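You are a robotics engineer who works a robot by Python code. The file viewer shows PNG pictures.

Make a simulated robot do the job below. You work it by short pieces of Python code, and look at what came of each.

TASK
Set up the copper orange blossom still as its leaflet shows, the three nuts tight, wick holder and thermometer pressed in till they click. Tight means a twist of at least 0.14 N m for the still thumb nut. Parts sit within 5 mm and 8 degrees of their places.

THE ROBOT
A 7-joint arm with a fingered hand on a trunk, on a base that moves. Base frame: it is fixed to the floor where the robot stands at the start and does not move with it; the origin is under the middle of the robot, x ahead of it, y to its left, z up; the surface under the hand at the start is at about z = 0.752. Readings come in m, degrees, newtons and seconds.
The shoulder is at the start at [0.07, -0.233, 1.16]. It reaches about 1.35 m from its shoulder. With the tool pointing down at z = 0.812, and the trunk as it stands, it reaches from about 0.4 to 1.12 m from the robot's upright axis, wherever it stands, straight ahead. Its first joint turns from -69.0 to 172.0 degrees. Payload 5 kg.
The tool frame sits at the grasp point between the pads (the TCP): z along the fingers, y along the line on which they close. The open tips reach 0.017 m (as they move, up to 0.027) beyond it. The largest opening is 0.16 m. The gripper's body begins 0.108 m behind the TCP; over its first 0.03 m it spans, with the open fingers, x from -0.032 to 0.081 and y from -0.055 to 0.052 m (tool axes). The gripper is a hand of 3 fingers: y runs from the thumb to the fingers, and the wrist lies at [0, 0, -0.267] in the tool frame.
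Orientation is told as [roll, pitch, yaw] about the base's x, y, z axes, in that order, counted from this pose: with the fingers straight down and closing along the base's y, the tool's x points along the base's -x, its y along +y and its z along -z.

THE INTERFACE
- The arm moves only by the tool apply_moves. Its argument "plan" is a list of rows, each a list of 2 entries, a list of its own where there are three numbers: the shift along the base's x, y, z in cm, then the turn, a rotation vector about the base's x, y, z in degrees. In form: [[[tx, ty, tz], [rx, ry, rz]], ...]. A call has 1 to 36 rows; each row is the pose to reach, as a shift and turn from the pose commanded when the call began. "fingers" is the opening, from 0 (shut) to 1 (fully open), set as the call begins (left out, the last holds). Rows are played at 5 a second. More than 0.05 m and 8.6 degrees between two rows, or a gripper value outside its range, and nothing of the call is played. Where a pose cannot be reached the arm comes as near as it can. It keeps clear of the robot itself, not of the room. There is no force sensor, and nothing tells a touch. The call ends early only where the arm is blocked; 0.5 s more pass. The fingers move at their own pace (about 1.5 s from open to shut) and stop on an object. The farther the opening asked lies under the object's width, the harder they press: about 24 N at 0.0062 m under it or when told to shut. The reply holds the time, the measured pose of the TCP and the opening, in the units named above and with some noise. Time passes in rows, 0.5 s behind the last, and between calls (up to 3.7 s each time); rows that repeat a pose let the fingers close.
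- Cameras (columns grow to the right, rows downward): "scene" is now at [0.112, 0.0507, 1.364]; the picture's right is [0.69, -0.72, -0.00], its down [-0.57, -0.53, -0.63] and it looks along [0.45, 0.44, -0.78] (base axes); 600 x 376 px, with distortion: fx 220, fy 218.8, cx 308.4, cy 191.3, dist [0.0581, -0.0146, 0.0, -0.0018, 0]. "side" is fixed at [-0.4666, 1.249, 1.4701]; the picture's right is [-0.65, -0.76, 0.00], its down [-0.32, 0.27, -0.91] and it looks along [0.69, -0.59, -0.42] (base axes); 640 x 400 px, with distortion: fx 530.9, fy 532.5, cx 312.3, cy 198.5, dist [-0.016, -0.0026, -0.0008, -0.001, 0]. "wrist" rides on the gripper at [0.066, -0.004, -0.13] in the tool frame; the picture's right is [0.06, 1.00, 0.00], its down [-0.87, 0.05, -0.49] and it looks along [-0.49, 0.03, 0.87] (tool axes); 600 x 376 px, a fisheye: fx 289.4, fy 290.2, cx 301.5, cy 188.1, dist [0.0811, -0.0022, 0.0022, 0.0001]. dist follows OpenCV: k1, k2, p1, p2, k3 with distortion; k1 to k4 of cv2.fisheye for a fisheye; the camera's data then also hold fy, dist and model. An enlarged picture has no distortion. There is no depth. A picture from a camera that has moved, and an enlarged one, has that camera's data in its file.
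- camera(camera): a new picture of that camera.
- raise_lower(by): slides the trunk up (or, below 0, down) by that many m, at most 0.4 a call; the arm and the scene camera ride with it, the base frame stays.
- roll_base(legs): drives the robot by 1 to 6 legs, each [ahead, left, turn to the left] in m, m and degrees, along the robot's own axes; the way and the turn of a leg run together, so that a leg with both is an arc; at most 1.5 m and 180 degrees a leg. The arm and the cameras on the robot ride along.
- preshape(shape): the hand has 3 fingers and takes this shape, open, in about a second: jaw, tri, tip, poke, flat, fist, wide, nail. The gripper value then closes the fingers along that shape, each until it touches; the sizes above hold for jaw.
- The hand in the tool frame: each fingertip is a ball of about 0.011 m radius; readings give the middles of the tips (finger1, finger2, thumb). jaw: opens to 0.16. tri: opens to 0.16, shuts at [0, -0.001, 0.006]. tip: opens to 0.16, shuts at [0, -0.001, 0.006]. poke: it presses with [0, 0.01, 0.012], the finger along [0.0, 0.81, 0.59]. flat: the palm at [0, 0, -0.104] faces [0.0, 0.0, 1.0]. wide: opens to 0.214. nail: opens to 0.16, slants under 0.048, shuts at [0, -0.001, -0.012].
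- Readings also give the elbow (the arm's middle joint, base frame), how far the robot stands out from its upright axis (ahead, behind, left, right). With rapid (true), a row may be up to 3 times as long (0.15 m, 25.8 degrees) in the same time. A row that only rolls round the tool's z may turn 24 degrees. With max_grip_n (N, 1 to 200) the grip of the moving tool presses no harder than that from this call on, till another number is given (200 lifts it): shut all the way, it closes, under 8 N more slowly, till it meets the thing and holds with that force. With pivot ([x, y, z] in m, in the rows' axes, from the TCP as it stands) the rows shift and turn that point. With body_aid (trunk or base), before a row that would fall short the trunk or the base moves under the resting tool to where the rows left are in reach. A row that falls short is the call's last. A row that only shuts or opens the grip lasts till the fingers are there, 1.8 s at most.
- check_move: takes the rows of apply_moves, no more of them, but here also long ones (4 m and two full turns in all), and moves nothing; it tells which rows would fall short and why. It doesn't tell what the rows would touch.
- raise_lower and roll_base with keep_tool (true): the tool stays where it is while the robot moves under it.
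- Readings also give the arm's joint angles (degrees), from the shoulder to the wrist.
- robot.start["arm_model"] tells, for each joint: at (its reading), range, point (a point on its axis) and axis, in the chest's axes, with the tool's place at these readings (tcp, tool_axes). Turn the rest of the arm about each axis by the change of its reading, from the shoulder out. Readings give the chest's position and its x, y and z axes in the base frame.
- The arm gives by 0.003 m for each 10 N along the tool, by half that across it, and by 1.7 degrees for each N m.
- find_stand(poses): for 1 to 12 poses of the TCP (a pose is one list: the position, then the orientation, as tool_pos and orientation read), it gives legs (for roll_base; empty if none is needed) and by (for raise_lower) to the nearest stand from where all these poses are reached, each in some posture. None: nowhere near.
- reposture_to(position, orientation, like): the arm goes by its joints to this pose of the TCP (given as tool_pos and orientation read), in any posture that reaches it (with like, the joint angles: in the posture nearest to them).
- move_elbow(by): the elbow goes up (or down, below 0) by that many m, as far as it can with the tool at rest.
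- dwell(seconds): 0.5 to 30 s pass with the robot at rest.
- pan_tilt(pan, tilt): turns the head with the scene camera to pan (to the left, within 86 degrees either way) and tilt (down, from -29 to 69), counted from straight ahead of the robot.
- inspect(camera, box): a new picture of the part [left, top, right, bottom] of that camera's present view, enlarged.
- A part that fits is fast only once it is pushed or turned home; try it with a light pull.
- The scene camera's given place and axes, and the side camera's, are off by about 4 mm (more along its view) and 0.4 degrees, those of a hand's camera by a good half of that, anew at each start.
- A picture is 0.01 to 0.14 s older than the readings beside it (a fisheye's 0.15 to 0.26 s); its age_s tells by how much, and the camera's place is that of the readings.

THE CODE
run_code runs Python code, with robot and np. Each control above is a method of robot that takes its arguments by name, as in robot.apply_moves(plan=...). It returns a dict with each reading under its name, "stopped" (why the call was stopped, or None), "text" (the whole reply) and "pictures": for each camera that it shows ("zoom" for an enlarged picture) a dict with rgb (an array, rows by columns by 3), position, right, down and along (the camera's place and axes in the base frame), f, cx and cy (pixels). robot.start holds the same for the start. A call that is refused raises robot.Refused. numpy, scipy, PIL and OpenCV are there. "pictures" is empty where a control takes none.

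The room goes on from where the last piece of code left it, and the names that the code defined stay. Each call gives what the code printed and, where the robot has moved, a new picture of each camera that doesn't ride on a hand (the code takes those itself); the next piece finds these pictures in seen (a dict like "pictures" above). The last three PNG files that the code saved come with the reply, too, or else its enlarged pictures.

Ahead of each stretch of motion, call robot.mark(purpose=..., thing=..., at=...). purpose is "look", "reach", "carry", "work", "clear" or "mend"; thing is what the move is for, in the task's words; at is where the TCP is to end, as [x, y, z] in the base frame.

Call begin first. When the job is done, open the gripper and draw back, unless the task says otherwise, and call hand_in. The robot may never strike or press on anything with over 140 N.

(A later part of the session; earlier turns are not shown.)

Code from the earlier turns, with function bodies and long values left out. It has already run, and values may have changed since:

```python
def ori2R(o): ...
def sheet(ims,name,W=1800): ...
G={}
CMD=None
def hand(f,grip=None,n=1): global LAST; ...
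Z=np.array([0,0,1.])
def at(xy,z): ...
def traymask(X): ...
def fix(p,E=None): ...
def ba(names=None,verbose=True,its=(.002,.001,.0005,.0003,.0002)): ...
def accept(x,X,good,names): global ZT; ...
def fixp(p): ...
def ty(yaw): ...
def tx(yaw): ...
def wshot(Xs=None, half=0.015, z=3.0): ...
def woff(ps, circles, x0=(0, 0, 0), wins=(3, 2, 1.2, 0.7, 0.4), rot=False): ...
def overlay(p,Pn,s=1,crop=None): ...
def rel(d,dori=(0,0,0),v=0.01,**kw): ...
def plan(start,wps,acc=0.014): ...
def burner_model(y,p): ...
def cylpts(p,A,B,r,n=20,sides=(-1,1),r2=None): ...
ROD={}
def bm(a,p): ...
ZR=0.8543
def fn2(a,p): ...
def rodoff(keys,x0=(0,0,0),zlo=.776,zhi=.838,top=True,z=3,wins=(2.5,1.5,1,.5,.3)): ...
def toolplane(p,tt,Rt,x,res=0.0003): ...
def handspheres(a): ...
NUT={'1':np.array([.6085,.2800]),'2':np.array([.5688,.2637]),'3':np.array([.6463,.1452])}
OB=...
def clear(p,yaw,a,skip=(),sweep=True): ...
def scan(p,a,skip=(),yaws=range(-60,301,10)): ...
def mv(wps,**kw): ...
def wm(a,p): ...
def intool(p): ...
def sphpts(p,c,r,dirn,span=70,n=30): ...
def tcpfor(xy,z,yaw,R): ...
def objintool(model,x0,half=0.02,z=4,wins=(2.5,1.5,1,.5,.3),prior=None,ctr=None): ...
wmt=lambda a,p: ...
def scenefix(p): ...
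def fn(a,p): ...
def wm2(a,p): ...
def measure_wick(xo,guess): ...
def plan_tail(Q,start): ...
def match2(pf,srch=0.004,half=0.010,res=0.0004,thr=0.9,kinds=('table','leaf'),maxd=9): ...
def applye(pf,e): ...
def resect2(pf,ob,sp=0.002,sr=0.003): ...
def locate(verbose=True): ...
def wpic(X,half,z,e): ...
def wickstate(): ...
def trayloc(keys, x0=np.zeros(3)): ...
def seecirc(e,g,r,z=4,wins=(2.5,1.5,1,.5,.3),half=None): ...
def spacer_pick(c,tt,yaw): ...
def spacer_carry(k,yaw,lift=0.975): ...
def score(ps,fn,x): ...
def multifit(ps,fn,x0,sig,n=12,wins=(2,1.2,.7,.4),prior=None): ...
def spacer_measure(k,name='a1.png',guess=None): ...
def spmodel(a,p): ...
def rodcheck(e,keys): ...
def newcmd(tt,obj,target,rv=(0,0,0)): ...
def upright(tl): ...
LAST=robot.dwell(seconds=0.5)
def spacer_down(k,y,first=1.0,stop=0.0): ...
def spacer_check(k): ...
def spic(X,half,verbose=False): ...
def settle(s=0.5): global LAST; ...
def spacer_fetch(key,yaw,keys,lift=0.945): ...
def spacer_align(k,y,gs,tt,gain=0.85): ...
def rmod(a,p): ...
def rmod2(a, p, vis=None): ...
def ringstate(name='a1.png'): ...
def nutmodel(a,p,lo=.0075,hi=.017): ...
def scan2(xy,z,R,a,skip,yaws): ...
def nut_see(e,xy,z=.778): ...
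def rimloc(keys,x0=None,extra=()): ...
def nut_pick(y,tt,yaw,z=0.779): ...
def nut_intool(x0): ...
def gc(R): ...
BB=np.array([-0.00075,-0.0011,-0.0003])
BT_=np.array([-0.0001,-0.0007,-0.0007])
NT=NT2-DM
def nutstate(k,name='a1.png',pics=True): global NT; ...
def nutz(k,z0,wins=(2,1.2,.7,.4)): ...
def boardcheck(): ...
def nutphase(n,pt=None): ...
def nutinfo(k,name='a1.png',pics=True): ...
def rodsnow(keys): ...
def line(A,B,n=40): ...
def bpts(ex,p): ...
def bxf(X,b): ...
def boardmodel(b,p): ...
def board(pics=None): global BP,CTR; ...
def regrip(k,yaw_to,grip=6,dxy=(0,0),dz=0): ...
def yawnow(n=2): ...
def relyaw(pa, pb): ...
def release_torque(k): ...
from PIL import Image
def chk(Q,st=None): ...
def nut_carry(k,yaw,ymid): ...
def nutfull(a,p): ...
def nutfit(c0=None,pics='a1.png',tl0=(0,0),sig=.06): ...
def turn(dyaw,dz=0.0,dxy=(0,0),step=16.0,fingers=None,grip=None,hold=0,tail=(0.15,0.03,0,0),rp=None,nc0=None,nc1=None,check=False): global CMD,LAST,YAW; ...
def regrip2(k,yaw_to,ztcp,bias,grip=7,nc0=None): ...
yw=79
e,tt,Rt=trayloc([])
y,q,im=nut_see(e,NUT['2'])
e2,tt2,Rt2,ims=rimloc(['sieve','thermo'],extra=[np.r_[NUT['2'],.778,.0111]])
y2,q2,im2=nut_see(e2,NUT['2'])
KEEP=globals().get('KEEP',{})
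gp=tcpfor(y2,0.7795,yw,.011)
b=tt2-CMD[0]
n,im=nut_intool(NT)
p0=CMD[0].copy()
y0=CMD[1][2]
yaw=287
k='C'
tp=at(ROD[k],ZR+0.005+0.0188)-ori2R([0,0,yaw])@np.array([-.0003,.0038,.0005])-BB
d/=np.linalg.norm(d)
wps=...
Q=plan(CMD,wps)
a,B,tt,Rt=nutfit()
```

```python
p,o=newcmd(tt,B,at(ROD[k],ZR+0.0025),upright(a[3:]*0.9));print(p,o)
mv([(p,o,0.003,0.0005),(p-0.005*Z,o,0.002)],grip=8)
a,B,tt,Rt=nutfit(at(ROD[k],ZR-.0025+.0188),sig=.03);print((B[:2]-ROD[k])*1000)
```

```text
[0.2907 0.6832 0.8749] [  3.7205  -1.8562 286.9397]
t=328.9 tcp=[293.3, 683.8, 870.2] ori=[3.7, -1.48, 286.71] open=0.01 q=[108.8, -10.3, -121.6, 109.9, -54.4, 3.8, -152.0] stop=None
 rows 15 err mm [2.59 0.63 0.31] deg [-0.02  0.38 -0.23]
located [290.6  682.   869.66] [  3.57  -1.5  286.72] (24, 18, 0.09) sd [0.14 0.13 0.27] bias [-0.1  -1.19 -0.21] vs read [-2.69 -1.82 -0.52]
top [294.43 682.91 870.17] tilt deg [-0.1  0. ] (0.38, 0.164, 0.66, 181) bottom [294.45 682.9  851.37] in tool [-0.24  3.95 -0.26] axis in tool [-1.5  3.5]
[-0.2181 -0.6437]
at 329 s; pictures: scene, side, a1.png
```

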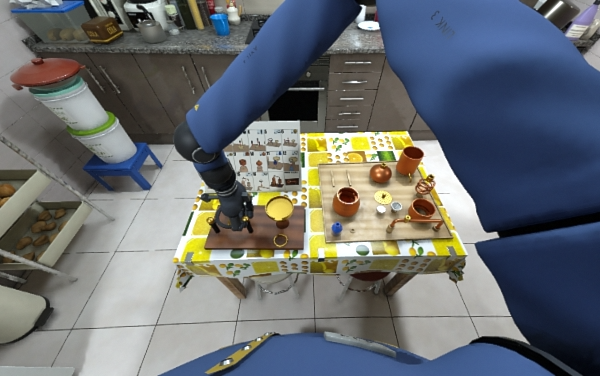

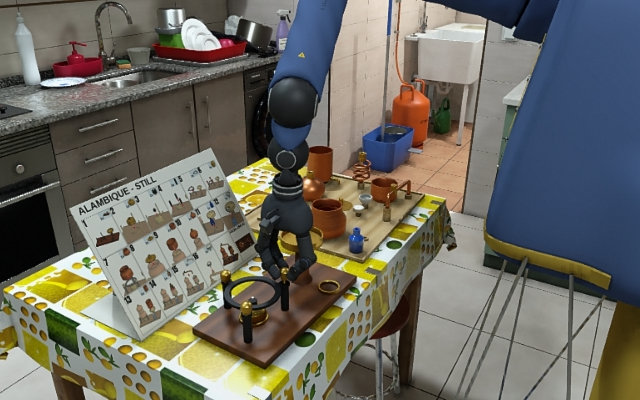

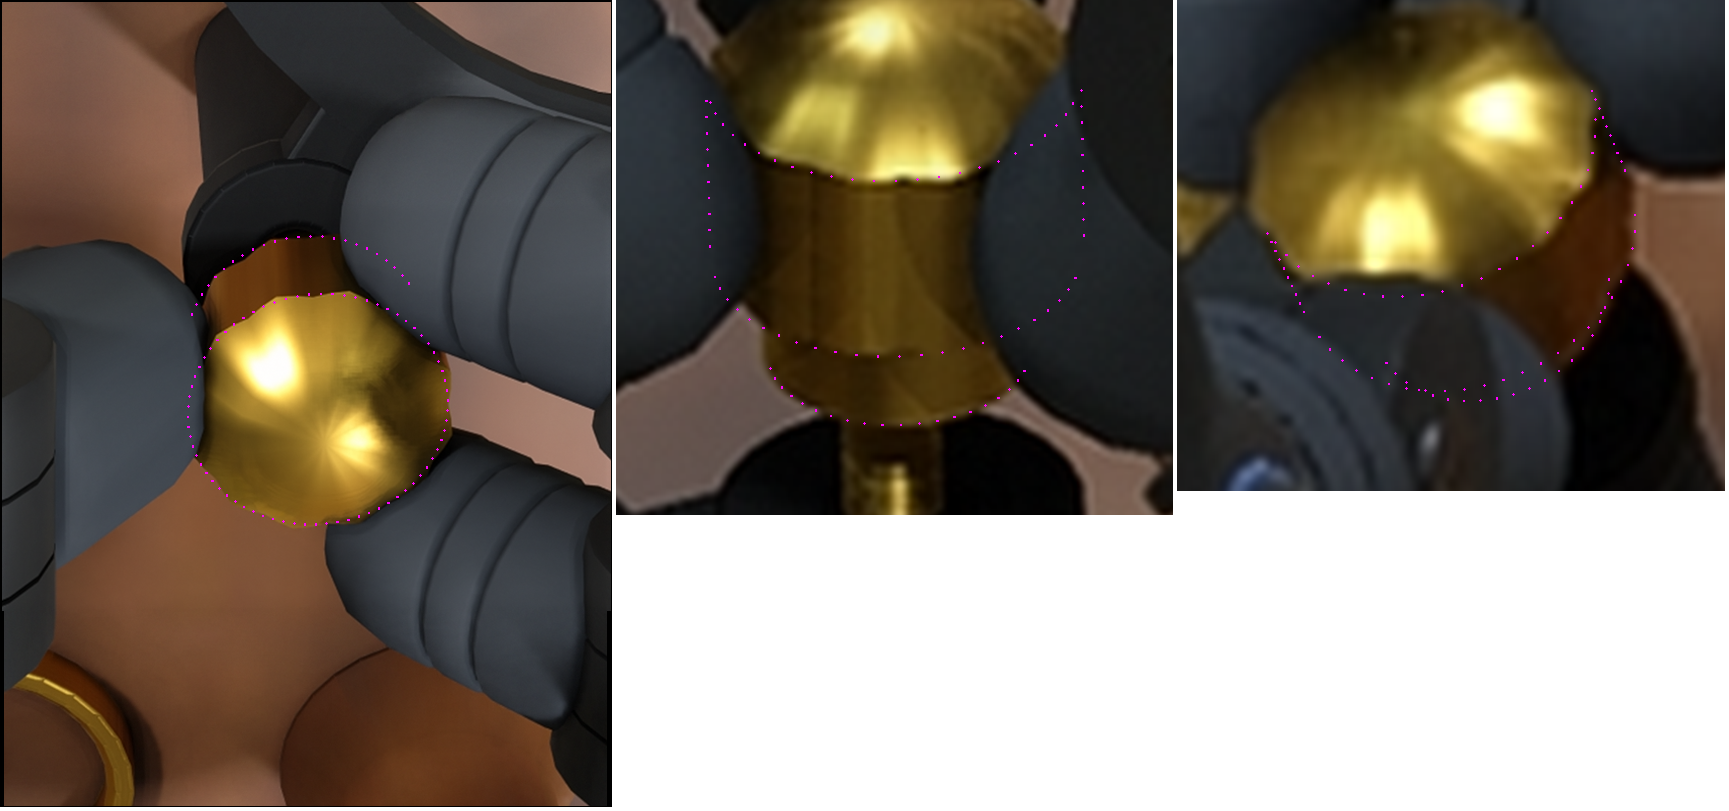

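```python
mv([(CMD[0]+np.array([0,.0003,-0.0079]),CMD[1],0.003)])
a,B,tt,Rt=nutfit(at(ROD[k],.8438+.0188),sig=.02);print((B[:2]-ROD[k])*1000);print(nutphase(Rt.T@(a[:3]-tt)))
nc_=np.array([-.0003,.0038,0]);OB['dish']=[(G['dish'][0],G['dish'][1],.049,.8912)]
Q=turn(-326,dz=-0.0008,nc0=nc_,check=True)
print(sorted((clear(q[:3],q[3:],0.017,('rods','spC','ringB')),i) for i,q in enumerate(Q))[:4])
print(sorted((clear(q[:3],q[5],0.027,('rods','spC','ringB')),i) for i,q in enumerate(Q))[:4])
```

```text
t=330.4 tcp=[291.4, 685.2, 861.8] ori=[3.66, -1.47, 286.74] open=0.0098 q=[108.2, -10.6, -122.1, 109.5, -54.2, 3.3, -152.1] stop=None
 rows 7 err mm [ 0.74  1.73 -0.2 ] deg [-0.06  0.38 -0.2 ]
located [290.3  682.23 862.37] [  3.56  -1.43 286.75] (34, 25, 0.11) sd [0.09 0.09 0.2 ] bias [-0.41 -1.26  0.4 ] vs read [-1.14 -2.98  0.6 ]
top [294.63 683.53 863.08] tilt deg [0.8 0.5] (0.38, 0.187, 0.63, 182) bottom [294.36 683.35 844.28] in tool [-0.02  4.56 -0.43] axis in tool [-1.1  4.5]
[-0.315  -0.1968]
(np.float64(7.8383027414838695), np.float64(0.25086062406255816), 100)
26 every row is in reach
[((np.float64(7.0), 'dish'), 16), ((np.float64(8.5), 'dish'), 17), ((np.float64(11.0), 'dish'), 15), ((np.float64(15.7), 'dish'), 18)]
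[((np.float64(9.8), 'dish'), 16), ((np.float64(10.9), 'dish'), 17), ((np.float64(12.0), 'dish'), 6), ((np.float64(12.5), 'dish'), 4)]
at 330 s; pictures: scene, side, a1.png
```

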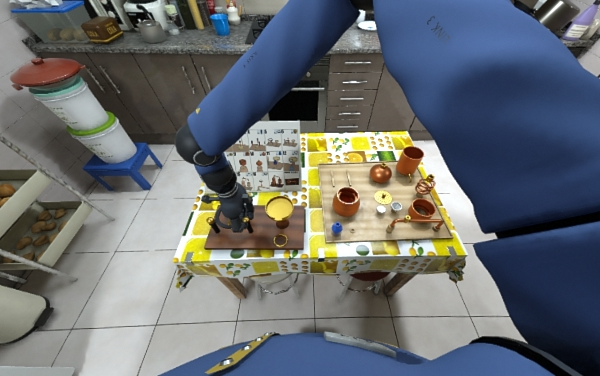

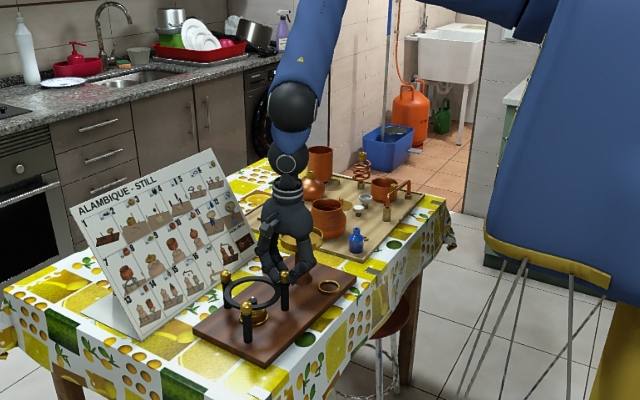

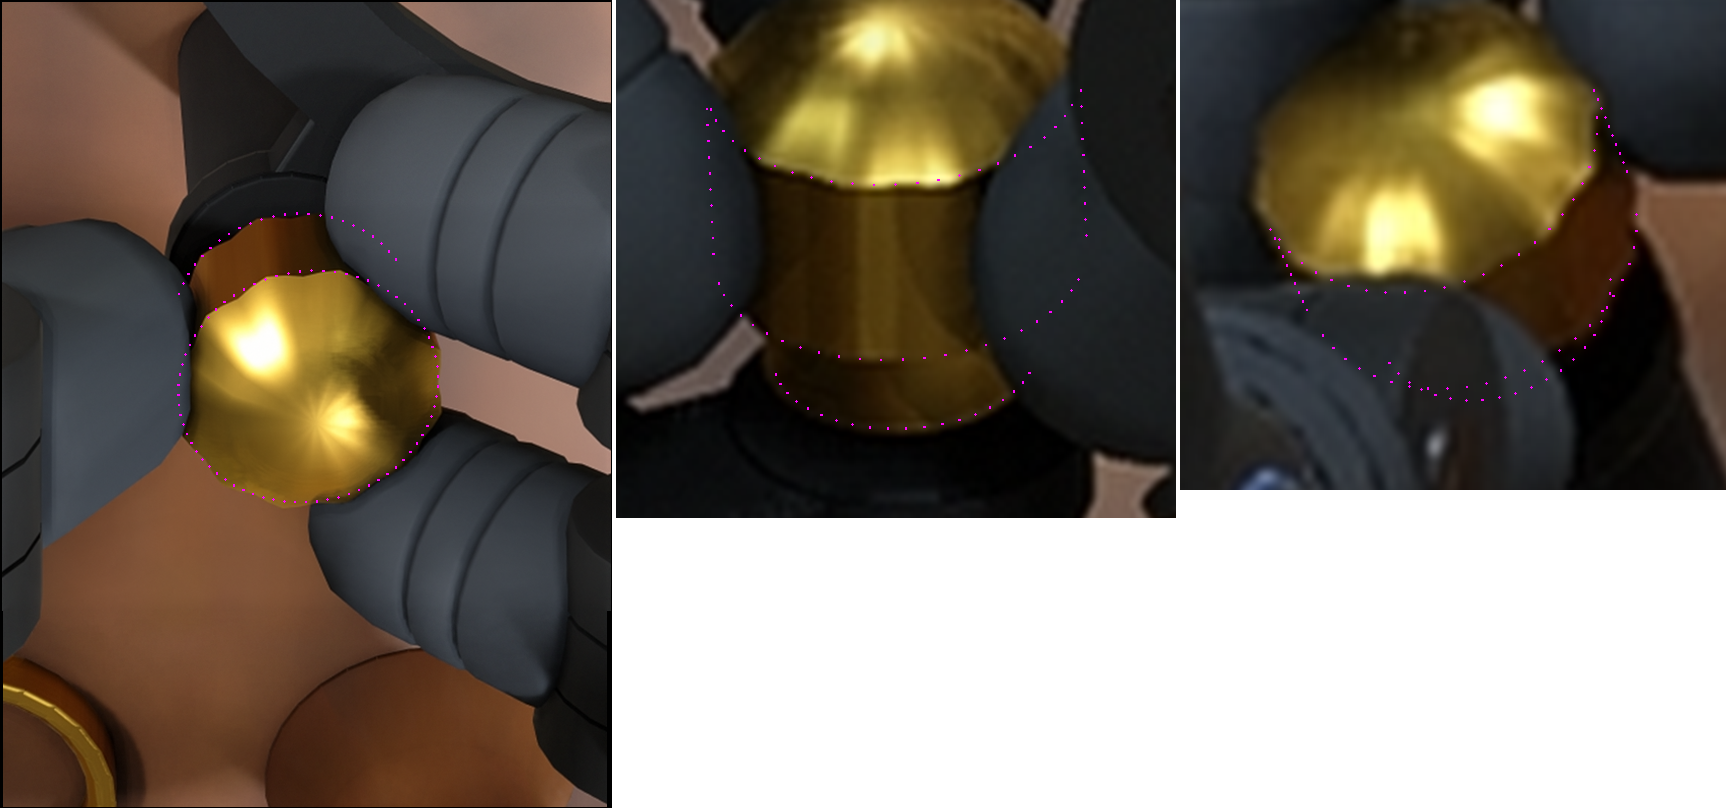

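```python
nc_=np.array([-.0002,.004,0])
robot.mark(purpose='work',thing='still thumb nut',at=[float(v) for v in Q[-1,:3]])
turn(-326,dz=-0.0008,nc0=nc_,grip=7)
a,B,tt,Rt=nutfit(at(ROD[k],.843+.0188),sig=.02);print((B[:2]-ROD[k])*1000);print(LAST['fingertips']);print(nutphase(Rt.T@(a[:3]-tt)));board();nutz(k,.843)
```

```text
t=335.7 tcp=[293.1, 682.8, 860.4] ori=[3.63, -1.63, -39.2] open=0.0111 q=[85.8, -0.7, -99.7, 108.1, -82.9, -11.2, 165.8] stop=None
 rows 26 err mm [ 1.21  1.28 -0.82] deg [-0.09  0.22 -0.14]
located [292.11 680.11 861.09] [  3.56  -1.6  -38.89] (35, 28, 0.08) sd [0.1  0.15 0.2 ] bias [ 0.2  -1.38 -0.08] vs read [-1.01 -2.66  0.73]
top [295.67 682.88 861.28] tilt deg [0.7 0.1] (0.28, 0.161, 0.68, 130) bottom [295.44 682.84 842.48] in tool [-1.03  4.39  0.11] axis in tool [-2.1  4.1]
[ 0.7667 -0.7111]
[[0.0155, 0.015, 0.0052], [-0.0143, 0.0157, 0.0061], [-0.0004, -0.0161, 0.0047]]
(np.float64(0.3057366513157929), np.float64(0.23692371409556368), 108)
board shift [1.76 0.98] turn -0.494 (0.112, 0.9, 350)
collar bottom z by side [843.08] (0.57, 0.099, 0.92, 26)
at 336 s; pictures: scene, side, a1.png
```

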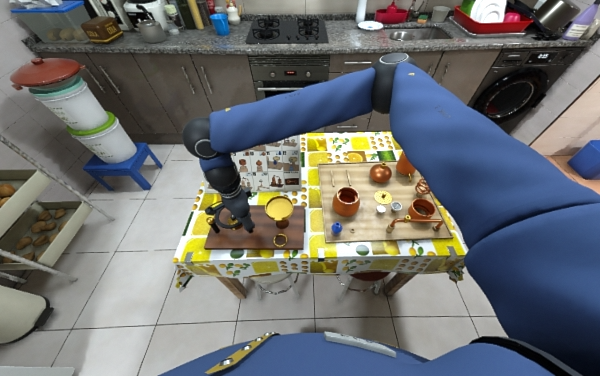

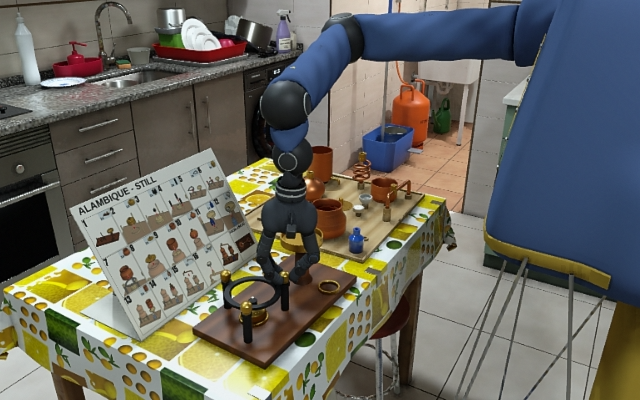

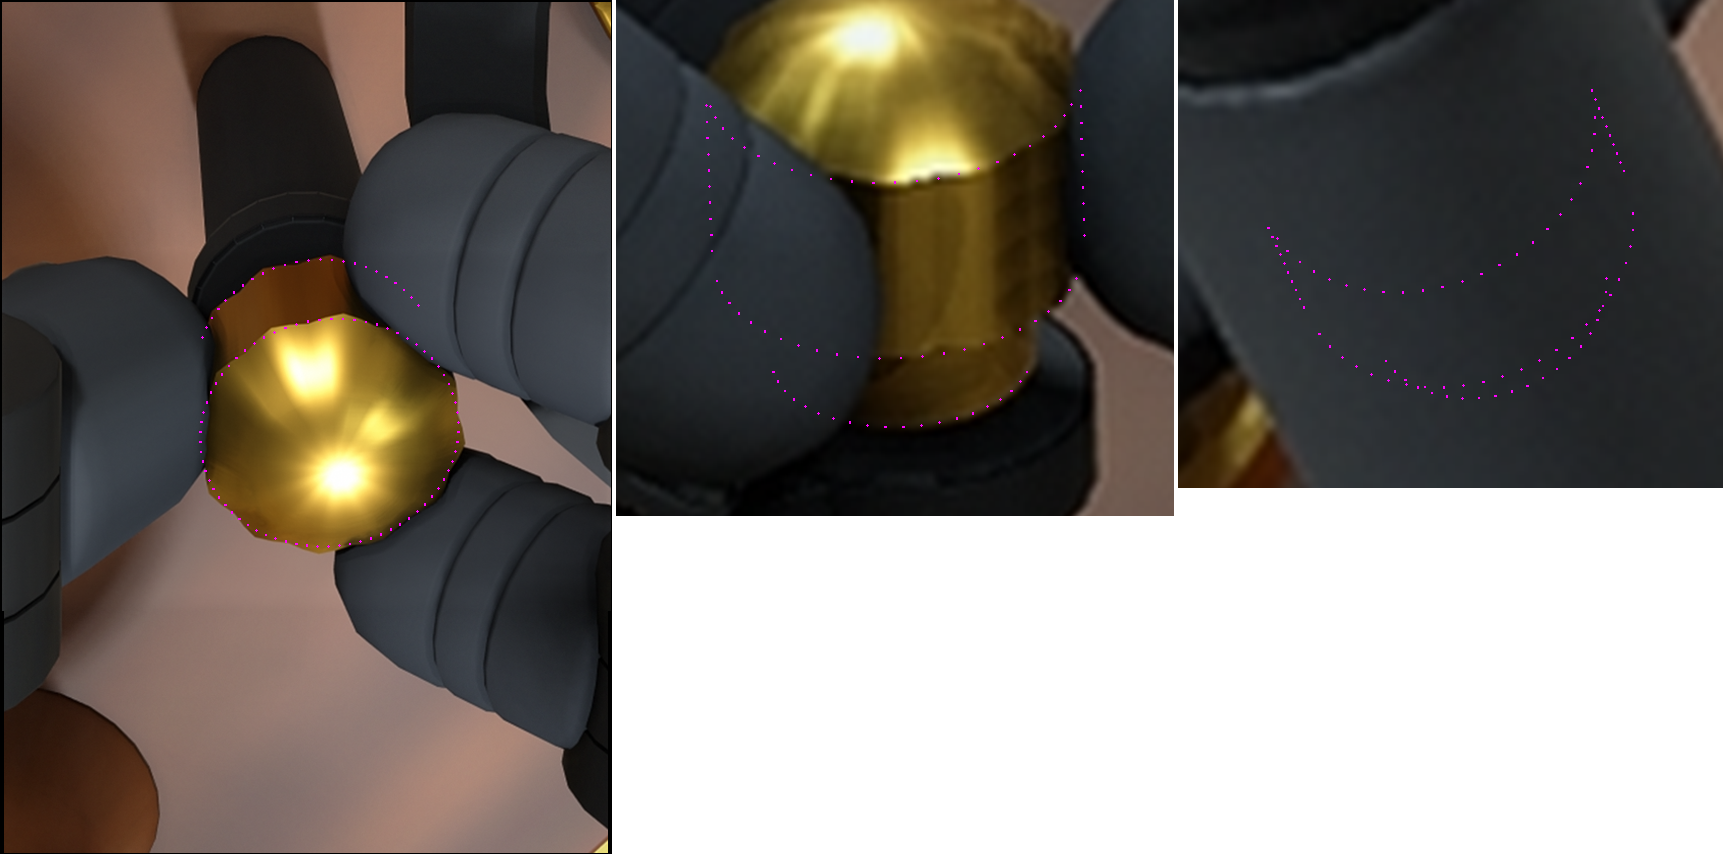

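```python
bC=np.array([-.0002,-.0012,-.0002])
regrip2('C',288,.8625,bC,nc0=nc_)
c,zb,hx,tt=nutinfo('C',pics=False)
turn(-329,dz=-0.0009,grip=7)
c,zb,hx,tt=nutinfo('C');nutz('C',.842);board()
```

```text
shift [0.23 0.45 1.26]
t=340.9 tcp=[290.3, 684.2, 862.4] ori=[0.28, 0.23, 287.99] open=0.0307 q=[111.2, -10.7, -125.5, 109.6, -46.5, 7.3, -153.5] stop=None
 rows 20 err mm [-0.86  0.48 -0.34] deg [ 0.28  0.23 -0.01]
t=342.2 tcp=[292.0, 685.4, 861.6] ori=[0.24, 0.21, 287.83] open=0.0116 q=[111.2, -10.7, -125.6, 109.5, -46.5, 7.3, -153.3] stop=None
 tips [[15.6, 17.1, 6.6], [-14.2, 18.2, 5.6], [0.4, -16.1, 5.0]]
located [289.85 681.85 862.92] [  0.19   0.38 287.94] (29, 23, 0.1) sd [0.14 0.14 0.22] bias [-1.34 -1.89  0.22] vs read [-2.14 -3.52  1.34]
nut in tool [-0.69  5.34] (0.63, 0.161, 0.77, 71)
nut xy err [ 0.53 -0.87] bottom z 843.2 [[0.0156, 0.0171, 0.0066], [-0.0142, 0.0182, 0.0056], [0.0004, -0.0161, 0.005]]
phase in hand 27.7 (amp 0.25, 108); in world 20.3; yaw lag -0.06
hand axis err [-1.14 -0.7 ]
t=347.6 tcp=[295.7, 682.2, 860.6] ori=[0.05, 0.33, -41.09] open=0.0114 q=[93.5, -1.8, -107.0, 107.2, -72.4, -1.7, 167.4] stop=None
 rows 26 err mm [ 3.41  0.2  -1.17] deg [ 0.05  0.33 -0.09]
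located [291.79 679.76 858.12] [  0.62   0.03 -41.1 ] (14, 12, 0.12) sd [0.28 0.27 0.32] bias [-0.52 -2.28 -3.68] vs read [-3.93 -2.48 -2.51]
nut in tool [-0.31  4.68] (0.59, 0.158, 0.83, 63)
nut xy err [ 0.5  -0.61] bottom z 838.44 [[0.0144, 0.0166, 0.006], [-0.0149, 0.0167, 0.0067], [0.0004, -0.0161, 0.005]]
phase in hand 15.6 (amp 0.27, 108); in world 3.3; yaw lag -0.10
hand axis err [-0.32 -1.08]
collar bottom z by side [842.21] (0.48, 0.036, 0.9, 21)
board shift [1.85 0.86] turn -0.486 (0.111, 0.9, 365)
at 348 s; pictures: scene, side, a1.png
```

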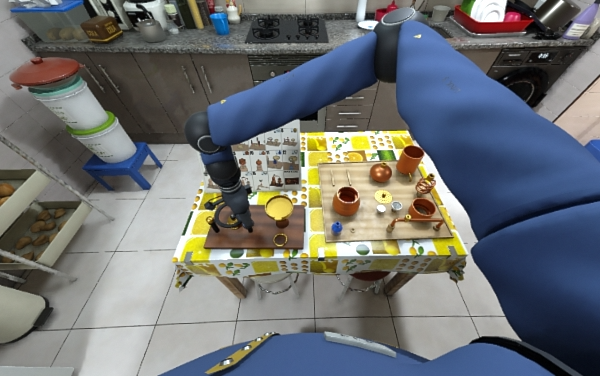

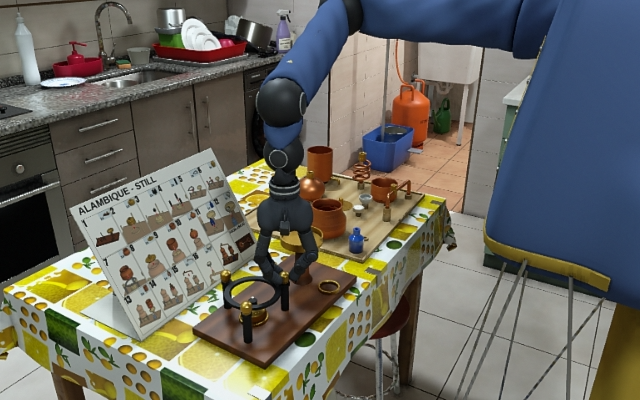

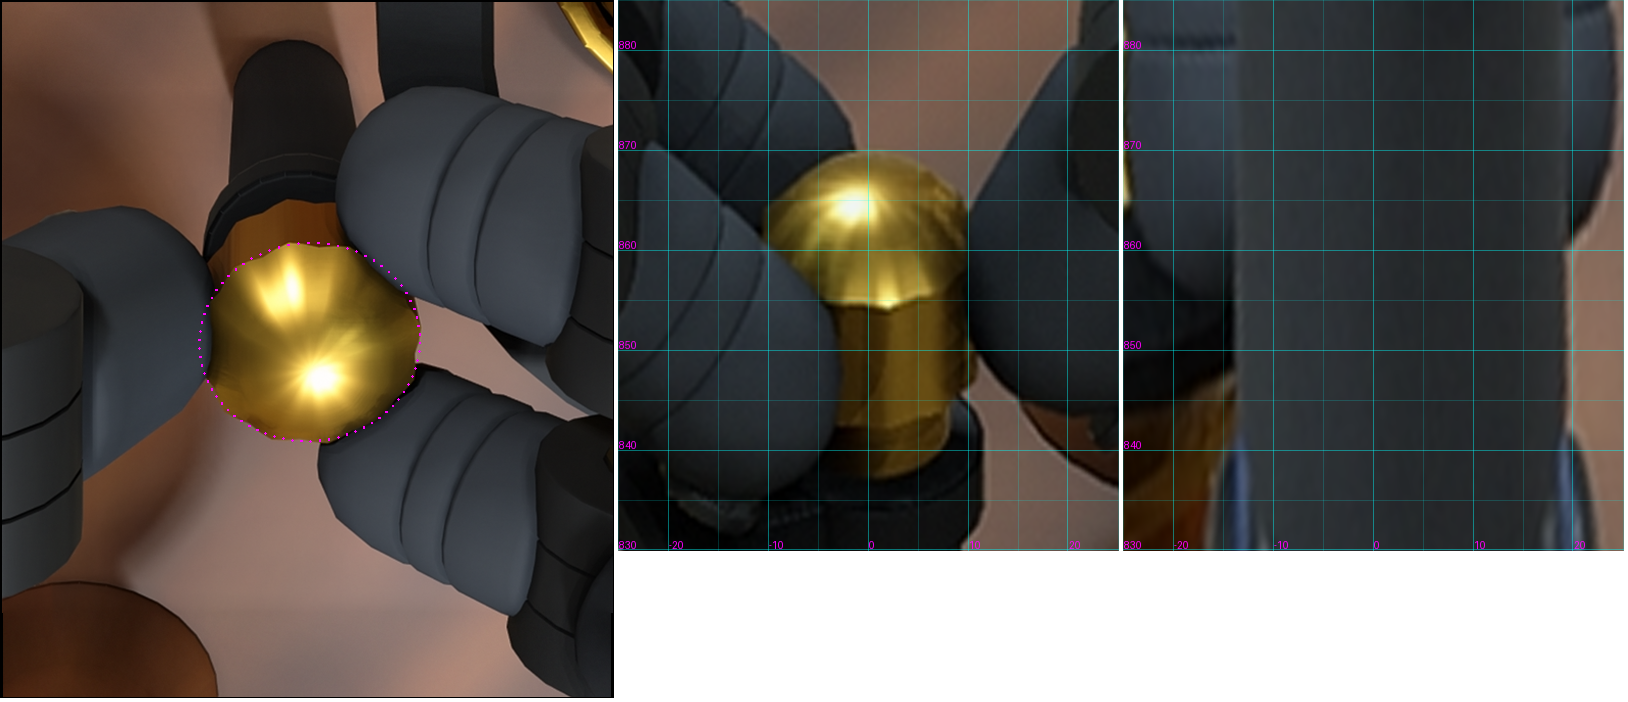

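```python
bC=np.array([-.0008,-.0016,-.0002])
regrip2('C',288,.8616,bC)
c,zb,hx,tt=nutinfo('C',pics=False)
turn(-329,dz=-0.0009,grip=7)
c,zb,hx,tt=nutinfo('C');nutz('C',.8412);board()
```

```text
shift [0.7  0.28 0.  ]
t=352.9 tcp=[292.5, 685.5, 861.3] ori=[-0.02, 0.4, 288.04] open=0.0301 q=[117.3, -15.5, -132.2, 109.9, -35.7, 10.1, -149.9] stop=None
 rows 20 err mm [ 0.61  1.47 -0.46] deg [-0.02  0.4   0.04]
t=354.2 tcp=[292.8, 685.5, 861.1] ori=[-0.04, 0.39, 287.89] open=0.0107 q=[117.3, -15.5, -132.2, 109.8, -35.6, 10.2, -149.8] stop=None
 tips [[15.7, 14.5, 5.7], [-15.4, 18.3, 5.1], [-0.5, -16.9, 5.1]]
located [290.92 683.28 862.1 ] [ -0.06   0.45 287.94] (31, 23, 0.08) sd [0.12 0.14 0.2 ] bias [-0.97 -0.74  0.3 ] vs read [-1.89 -2.2   1.04]
nut in tool [-1.46  3.77] (0.55, 0.186, 0.73, 71)
nut xy err [ 0.25 -0.53] bottom z 842.35 [[0.0157, 0.0145, 0.0057], [-0.0154, 0.0183, 0.0051], [-0.0005, -0.0169, 0.0051]]
phase in hand 14.6 (amp 0.26, 108); in world 3.3; yaw lag -0.06
hand axis err [-0.17  0.86]
t=359.6 tcp=[294.0, 682.9, 859.4] ori=[0.08, 0.27, -41.07] open=0.0095 q=[93.7, -2.1, -107.7, 107.0, -71.7, -1.9, 167.4] stop=None
 rows 26 err mm [ 0.96  0.6  -1.5 ] deg [ 0.08  0.27 -0.07]
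located [292.52 680.98 860.36] [  0.01   0.37 -40.87] (34, 27, 0.11) sd [0.12 0.14 0.23] bias [-0.49 -1.35 -0.54] vs read [-1.45 -1.94  0.96]
nut in tool [-1.09  3.47] (0.57, 0.148, 0.77, 66)
nut xy err [ 0.91 -0.7 ] bottom z 840.62 [[0.0151, 0.014, 0.0062], [-0.0149, 0.0157, 0.0061], [-0.0005, -0.0169, 0.0051]]
phase in hand 4.9 (amp 0.27, 108); in world 14.3; yaw lag 0.13
hand axis err [0.31 0.26]
collar bottom z by side [841.32] (0.55, 0.06, 0.88, 24)
board shift [1.8  0.92] turn -0.488 (0.105, 0.91, 358)
at 360 s; pictures: scene, side, a1.png
```

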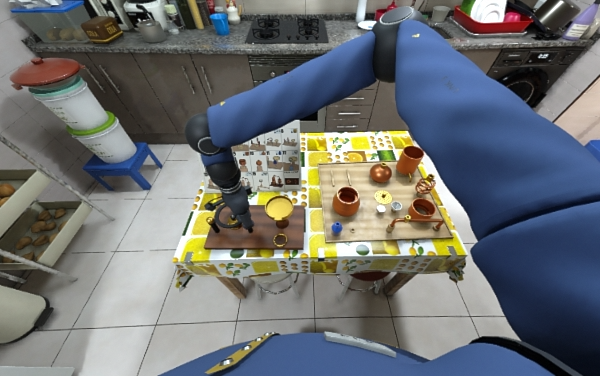

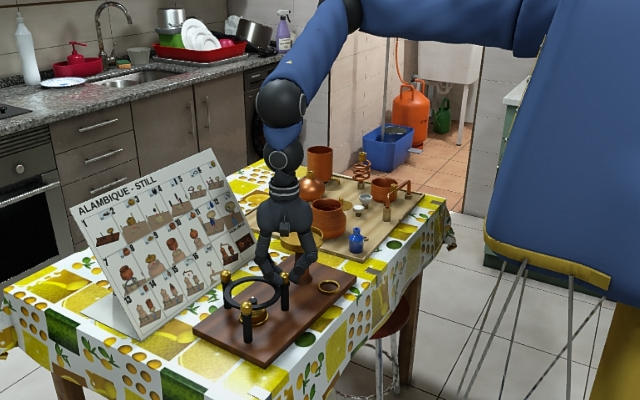

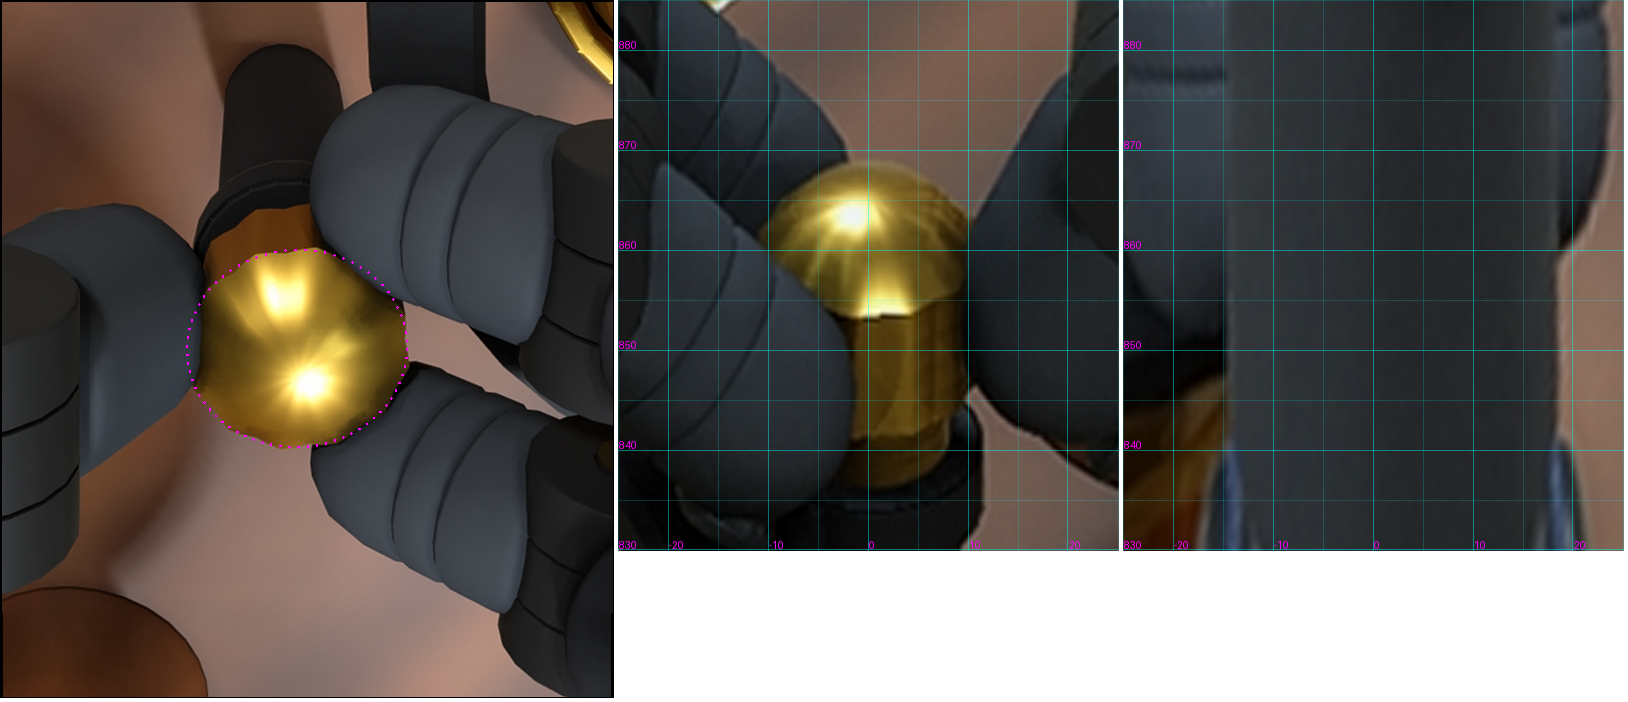

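```python
bC=np.array([-.0007,-.0012,-.0003])
regrip2('C',232,.8608,bC,grip=12)
c,zb,hx,tt=nutinfo('C',pics=False)
turn(-160,dz=-0.0004,grip=12)
c,zb,hx,tt=nutinfo('C');board()
```

```text
shift [-0.15 -0.33  0.2 ]
t=364.5 tcp=[293.2, 688.1, 859.9] ori=[0.14, 0.23, 231.93] open=0.0315 q=[112.1, -11.9, -126.7, 108.9, -44.9, 8.1, -96.9] stop=None
 rows 18 err mm [ 0.89  0.9  -1.25] deg [ 0.14  0.23 -0.07]
t=366.2 tcp=[293.4, 688.7, 859.1] ori=[0.22, 0.11, 231.74] open=0.0109 q=[112.0, -12.0, -126.8, 108.9, -44.9, 8.1, -96.8] stop=None
 tips [[15.0, 15.0, 6.5], [-15.0, 16.7, 6.2], [0.5, -16.5, 3.7]]
located [290.68 686.75 859.41] [  0.27   0.14 231.75] (12, 9, 0.12) sd [0.33 0.33 0.24] bias [-1.68 -0.44 -1.69] vs read [-2.75 -1.93  0.31]
nut in tool [-0.77  4.38] (0.52, 0.163, 0.79, 61)
nut xy err [-1.01 -0.22] bottom z 839.7 [[0.015, 0.015, 0.0065], [-0.015, 0.0167, 0.0062], [0.0005, -0.0165, 0.0037]]
phase in hand 7.5 (amp 0.27, 108); in world 14.3; yaw lag -0.25
hand axis err [-0.99  0.74]
t=369.2 tcp=[298.0, 683.3, 859.9] ori=[0.37, 0.07, 71.9] open=0.0093 q=[95.6, -2.6, -110.0, 106.5, -69.0, -0.2, 54.1] stop=None
 rows 15 err mm [-0.96 -0.37 -0.85] deg [ 0.37  0.07 -0.1 ]
located [298.66 682.48 859.74] [ 0.26  0.27 72.08] (27, 24, 0.06) sd [0.18 0.17 0.27] bias [-0.31 -1.2  -0.96] vs read [ 0.65 -0.83 -0.12]
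nut in tool [-0.79  4.12] (0.55, 0.189, 0.72, 64)
nut xy err [0.32 0.84] bottom z 840.02 [[0.0153, 0.0137, 0.0061], [-0.015, 0.0167, 0.0062], [0.0006, -0.0163, 0.0059]]
phase in hand 1.5 (amp 0.26, 108); in world 10.6; yaw lag 0.08
hand axis err [ 0.39 -0.01]
board shift [1.85 0.81] turn -0.486 (0.092, 0.92, 348)
at 369 s; pictures: scene, side, a1.png
```

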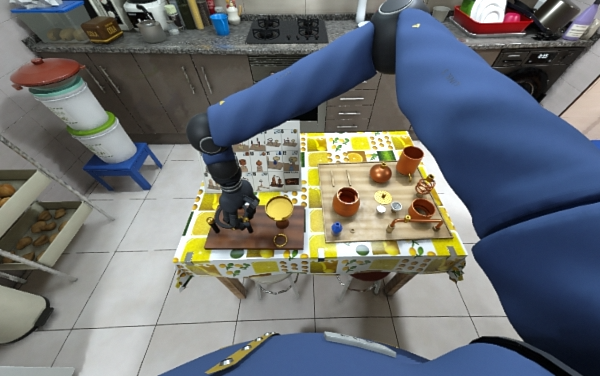

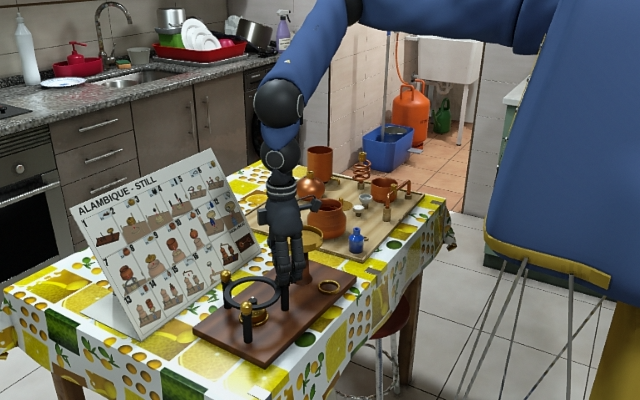

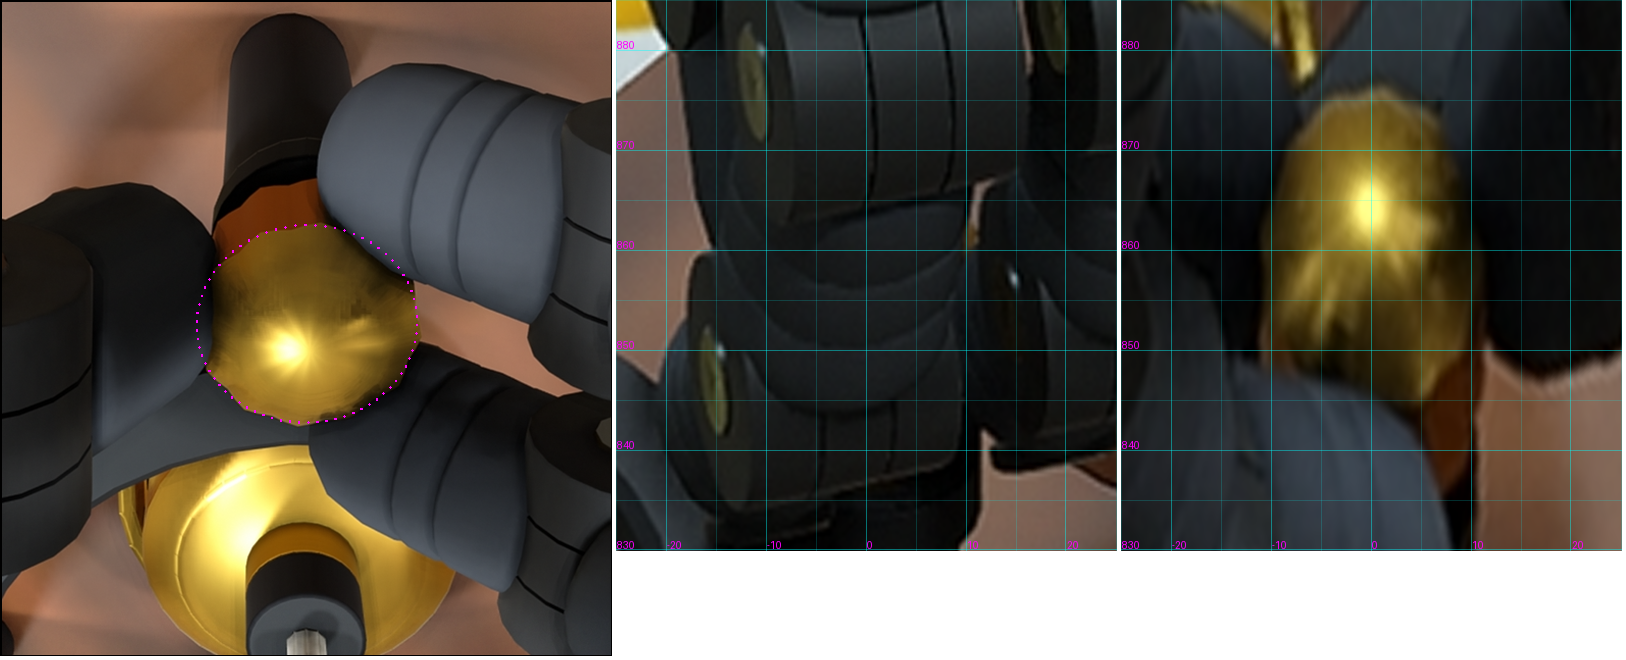

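```python
turn(-52,dz=0.0001,step=7,grip=200,fingers=0,hold=2,nc0=np.array([-.0002,.004,0]),nc1=np.array([.0003,.0042,0]))
c,zb,hx,tt=nutinfo('C');print(yawnow()[:4]);board()
```

```text
t=372.3 tcp=[297.3, 681.8, 858.6] ori=[0.41, -0.01, 20.24] open=0.008 q=[94.0, -1.9, -108.4, 107.0, -70.9, -1.7, 105.7] stop=None
 rows 15 err mm [ 0.33  0.57 -2.15] deg [ 0.41 -0.01  0.24]
located [296.36 679.69 859.09] [ 0.27  0.1  20.22] (39, 31, 0.09) sd [0.06 0.07 0.07] bias [-0.58 -1.57 -1.71] vs read [-0.91 -2.15  0.44]
nut in tool [-0.93  4.57] (0.45, 0.15, 0.76, 55)
nut xy err [0.95 0.76] bottom z 839.38 [[0.0151, 0.0131, 0.0054], [-0.0155, 0.0149, 0.0061], [-0.0004, -0.0147, 0.0041]]
phase in hand 26.5 (amp 0.27, 102); in world 23.8; yaw lag 0.22
hand axis err [ 0.34 -0.29]
(np.float64(0.21772648343736023), (37, 29, 0.08), np.float64(0.24383199562229052), 105.7)
board shift [1.82 0.92] turn -0.465 (0.101, 0.89, 346)
at 372 s; pictures: scene, side, a1.png
```

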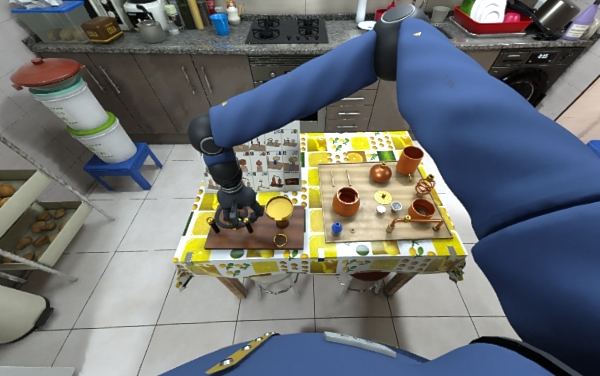

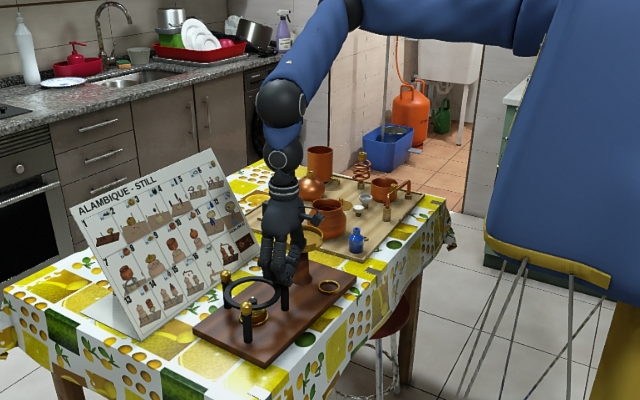

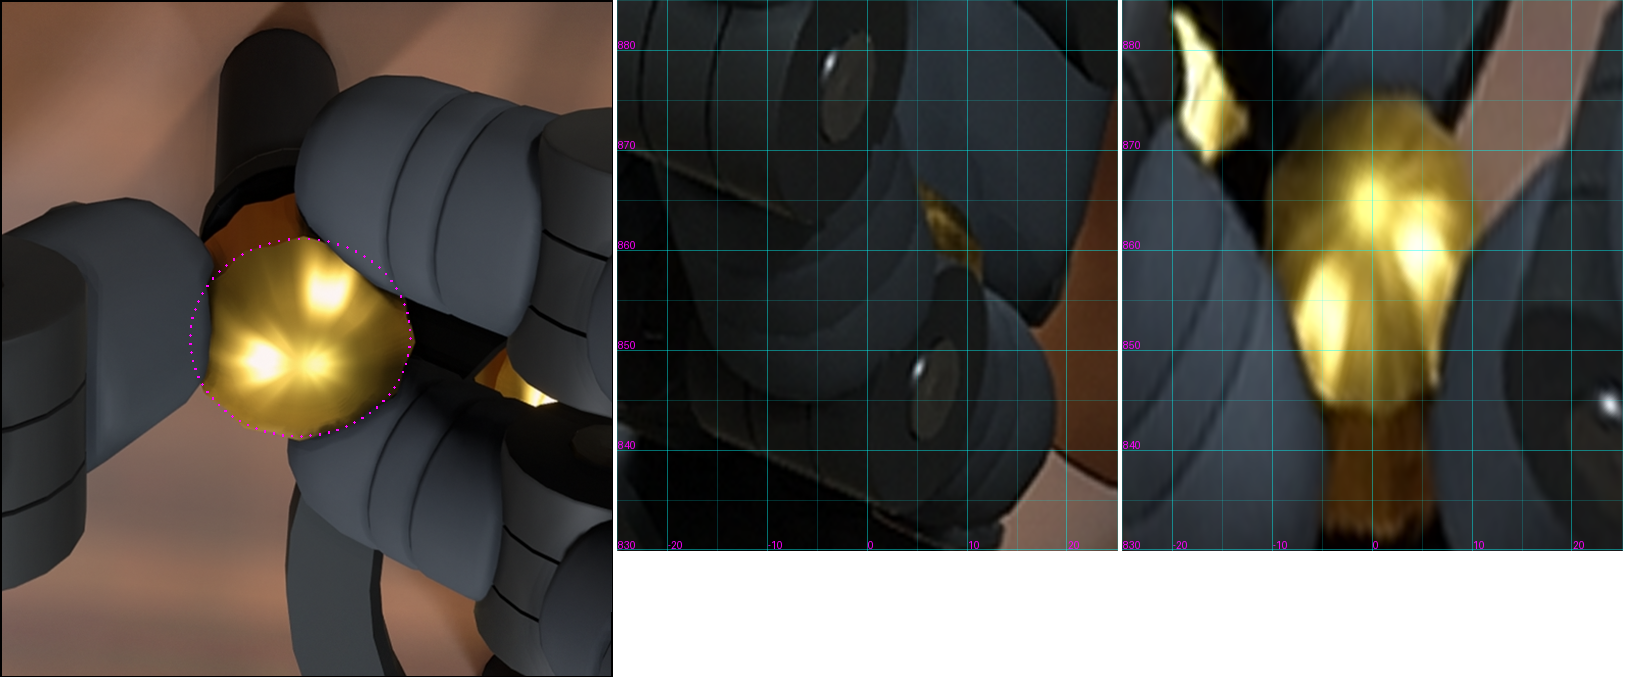

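```python
turn(-28,step=5,nc0=np.array([.0003,.0042,0]),nc1=np.array([.0005,.0045,0]))
c,zb,hx,tt=nutinfo('C');print(yawnow()[:4]);board()
```

```text
t=374.6 tcp=[294.1, 682.5, 859.3] ori=[0.22, 0.42, -7.63] open=0.0075 q=[94.1, -2.1, -108.8, 107.1, -70.4, -1.6, 133.7] stop=None
 rows 11 err mm [-1.01  1.89 -1.45] deg [0.22 0.42 0.37]
located [293.67 679.15 859.06] [ 0.19  0.48 -7.57] (38, 29, 0.11) sd [0.08 0.07 0.07] bias [-1.42 -1.44 -1.74] vs read [-0.42 -3.33 -0.29]
nut in tool [-1.75  4.83] (0.44, 0.203, 0.74, 58)
nut xy err [1.33 0.07] bottom z 839.33 [[0.0154, 0.0121, 0.0061], [-0.0147, 0.0164, 0.007], [-0.0004, -0.0147, 0.0041]]
phase in hand 17.5 (amp 0.28, 99); in world 4.9; yaw lag 0.43
hand axis err [-0.53 -0.73]
(np.float64(0.391994189254973), (32, 24, 0.1), np.float64(0.37129779239252425), 133.7)
board shift [1.82 0.86] turn -0.496 (0.093, 0.9, 367)
at 375 s; pictures: scene, side, a1.png
```

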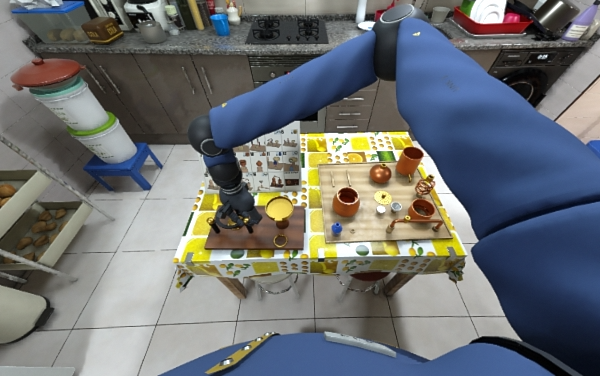

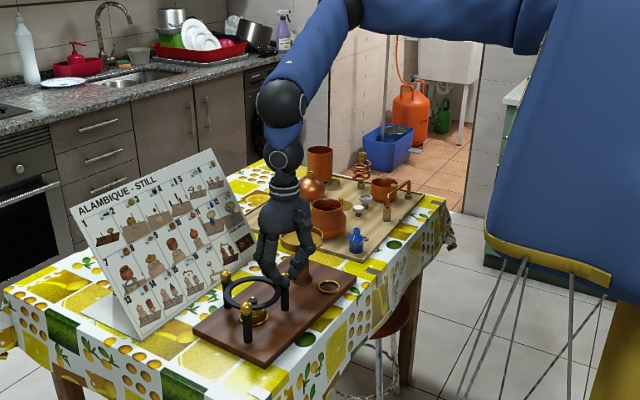

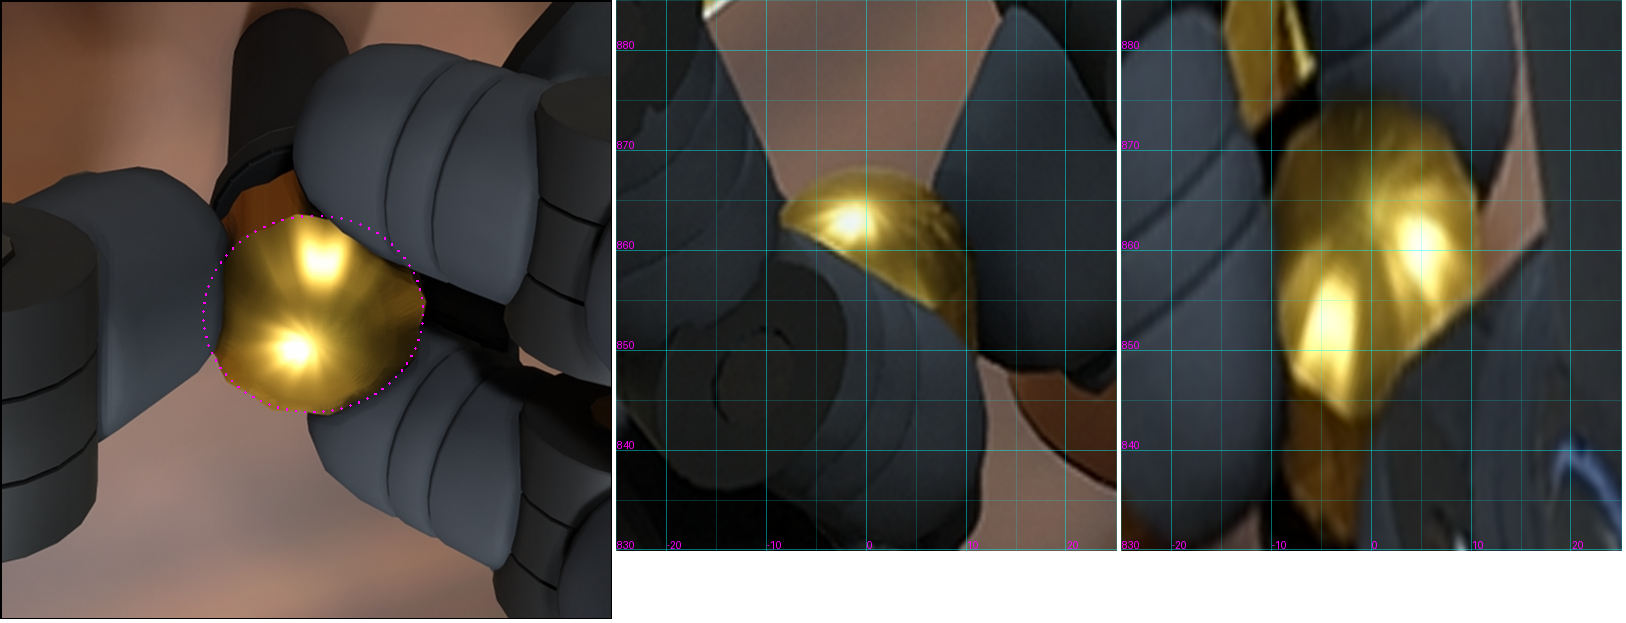

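```python
turn(-22,step=5,nc0=np.array([.0003,.0045,0]),nc1=np.array([.0003,.0045,0]))
c,zb,hx,tt=nutinfo('C');print(yawnow()[:4]);board()
```

```text
t=376.7 tcp=[291.8, 683.5, 858.5] ori=[0.21, 0.24, -29.87] open=0.0072 q=[92.6, -1.9, -107.0, 106.9, -72.7, -2.7, 155.9] stop=None
 rows 10 err mm [-1.66  2.42 -2.25] deg [0.21 0.24 0.13]
located [291.11 680.71 859.31] [  0.1    0.29 -29.83] (37, 27, 0.11) sd [0.11 0.18 0.22] bias [-2.33 -0.33 -1.49] vs read [-0.66 -2.75  0.77]
nut in tool [-2.76  4.8 ] (0.49, 0.152, 0.84, 50)
nut xy err [ 1.22 -0.1 ] bottom z 839.57 [[0.015, 0.0084, 0.0048], [-0.0154, 0.0169, 0.007], [-0.0004, -0.0147, 0.0041]]
phase in hand 27.2 (amp 0.25, 93); in world 2.9; yaw lag 0.17
hand axis err [-1.67  0.4 ]
(np.float64(0.21686536667505152), (34, 24, 0.17), np.float64(0.13198817898712534), 155.9)
board shift [1.83 0.89] turn -0.488 (0.114, 0.9, 356)
at 377 s; pictures: scene, side, a1.png
```

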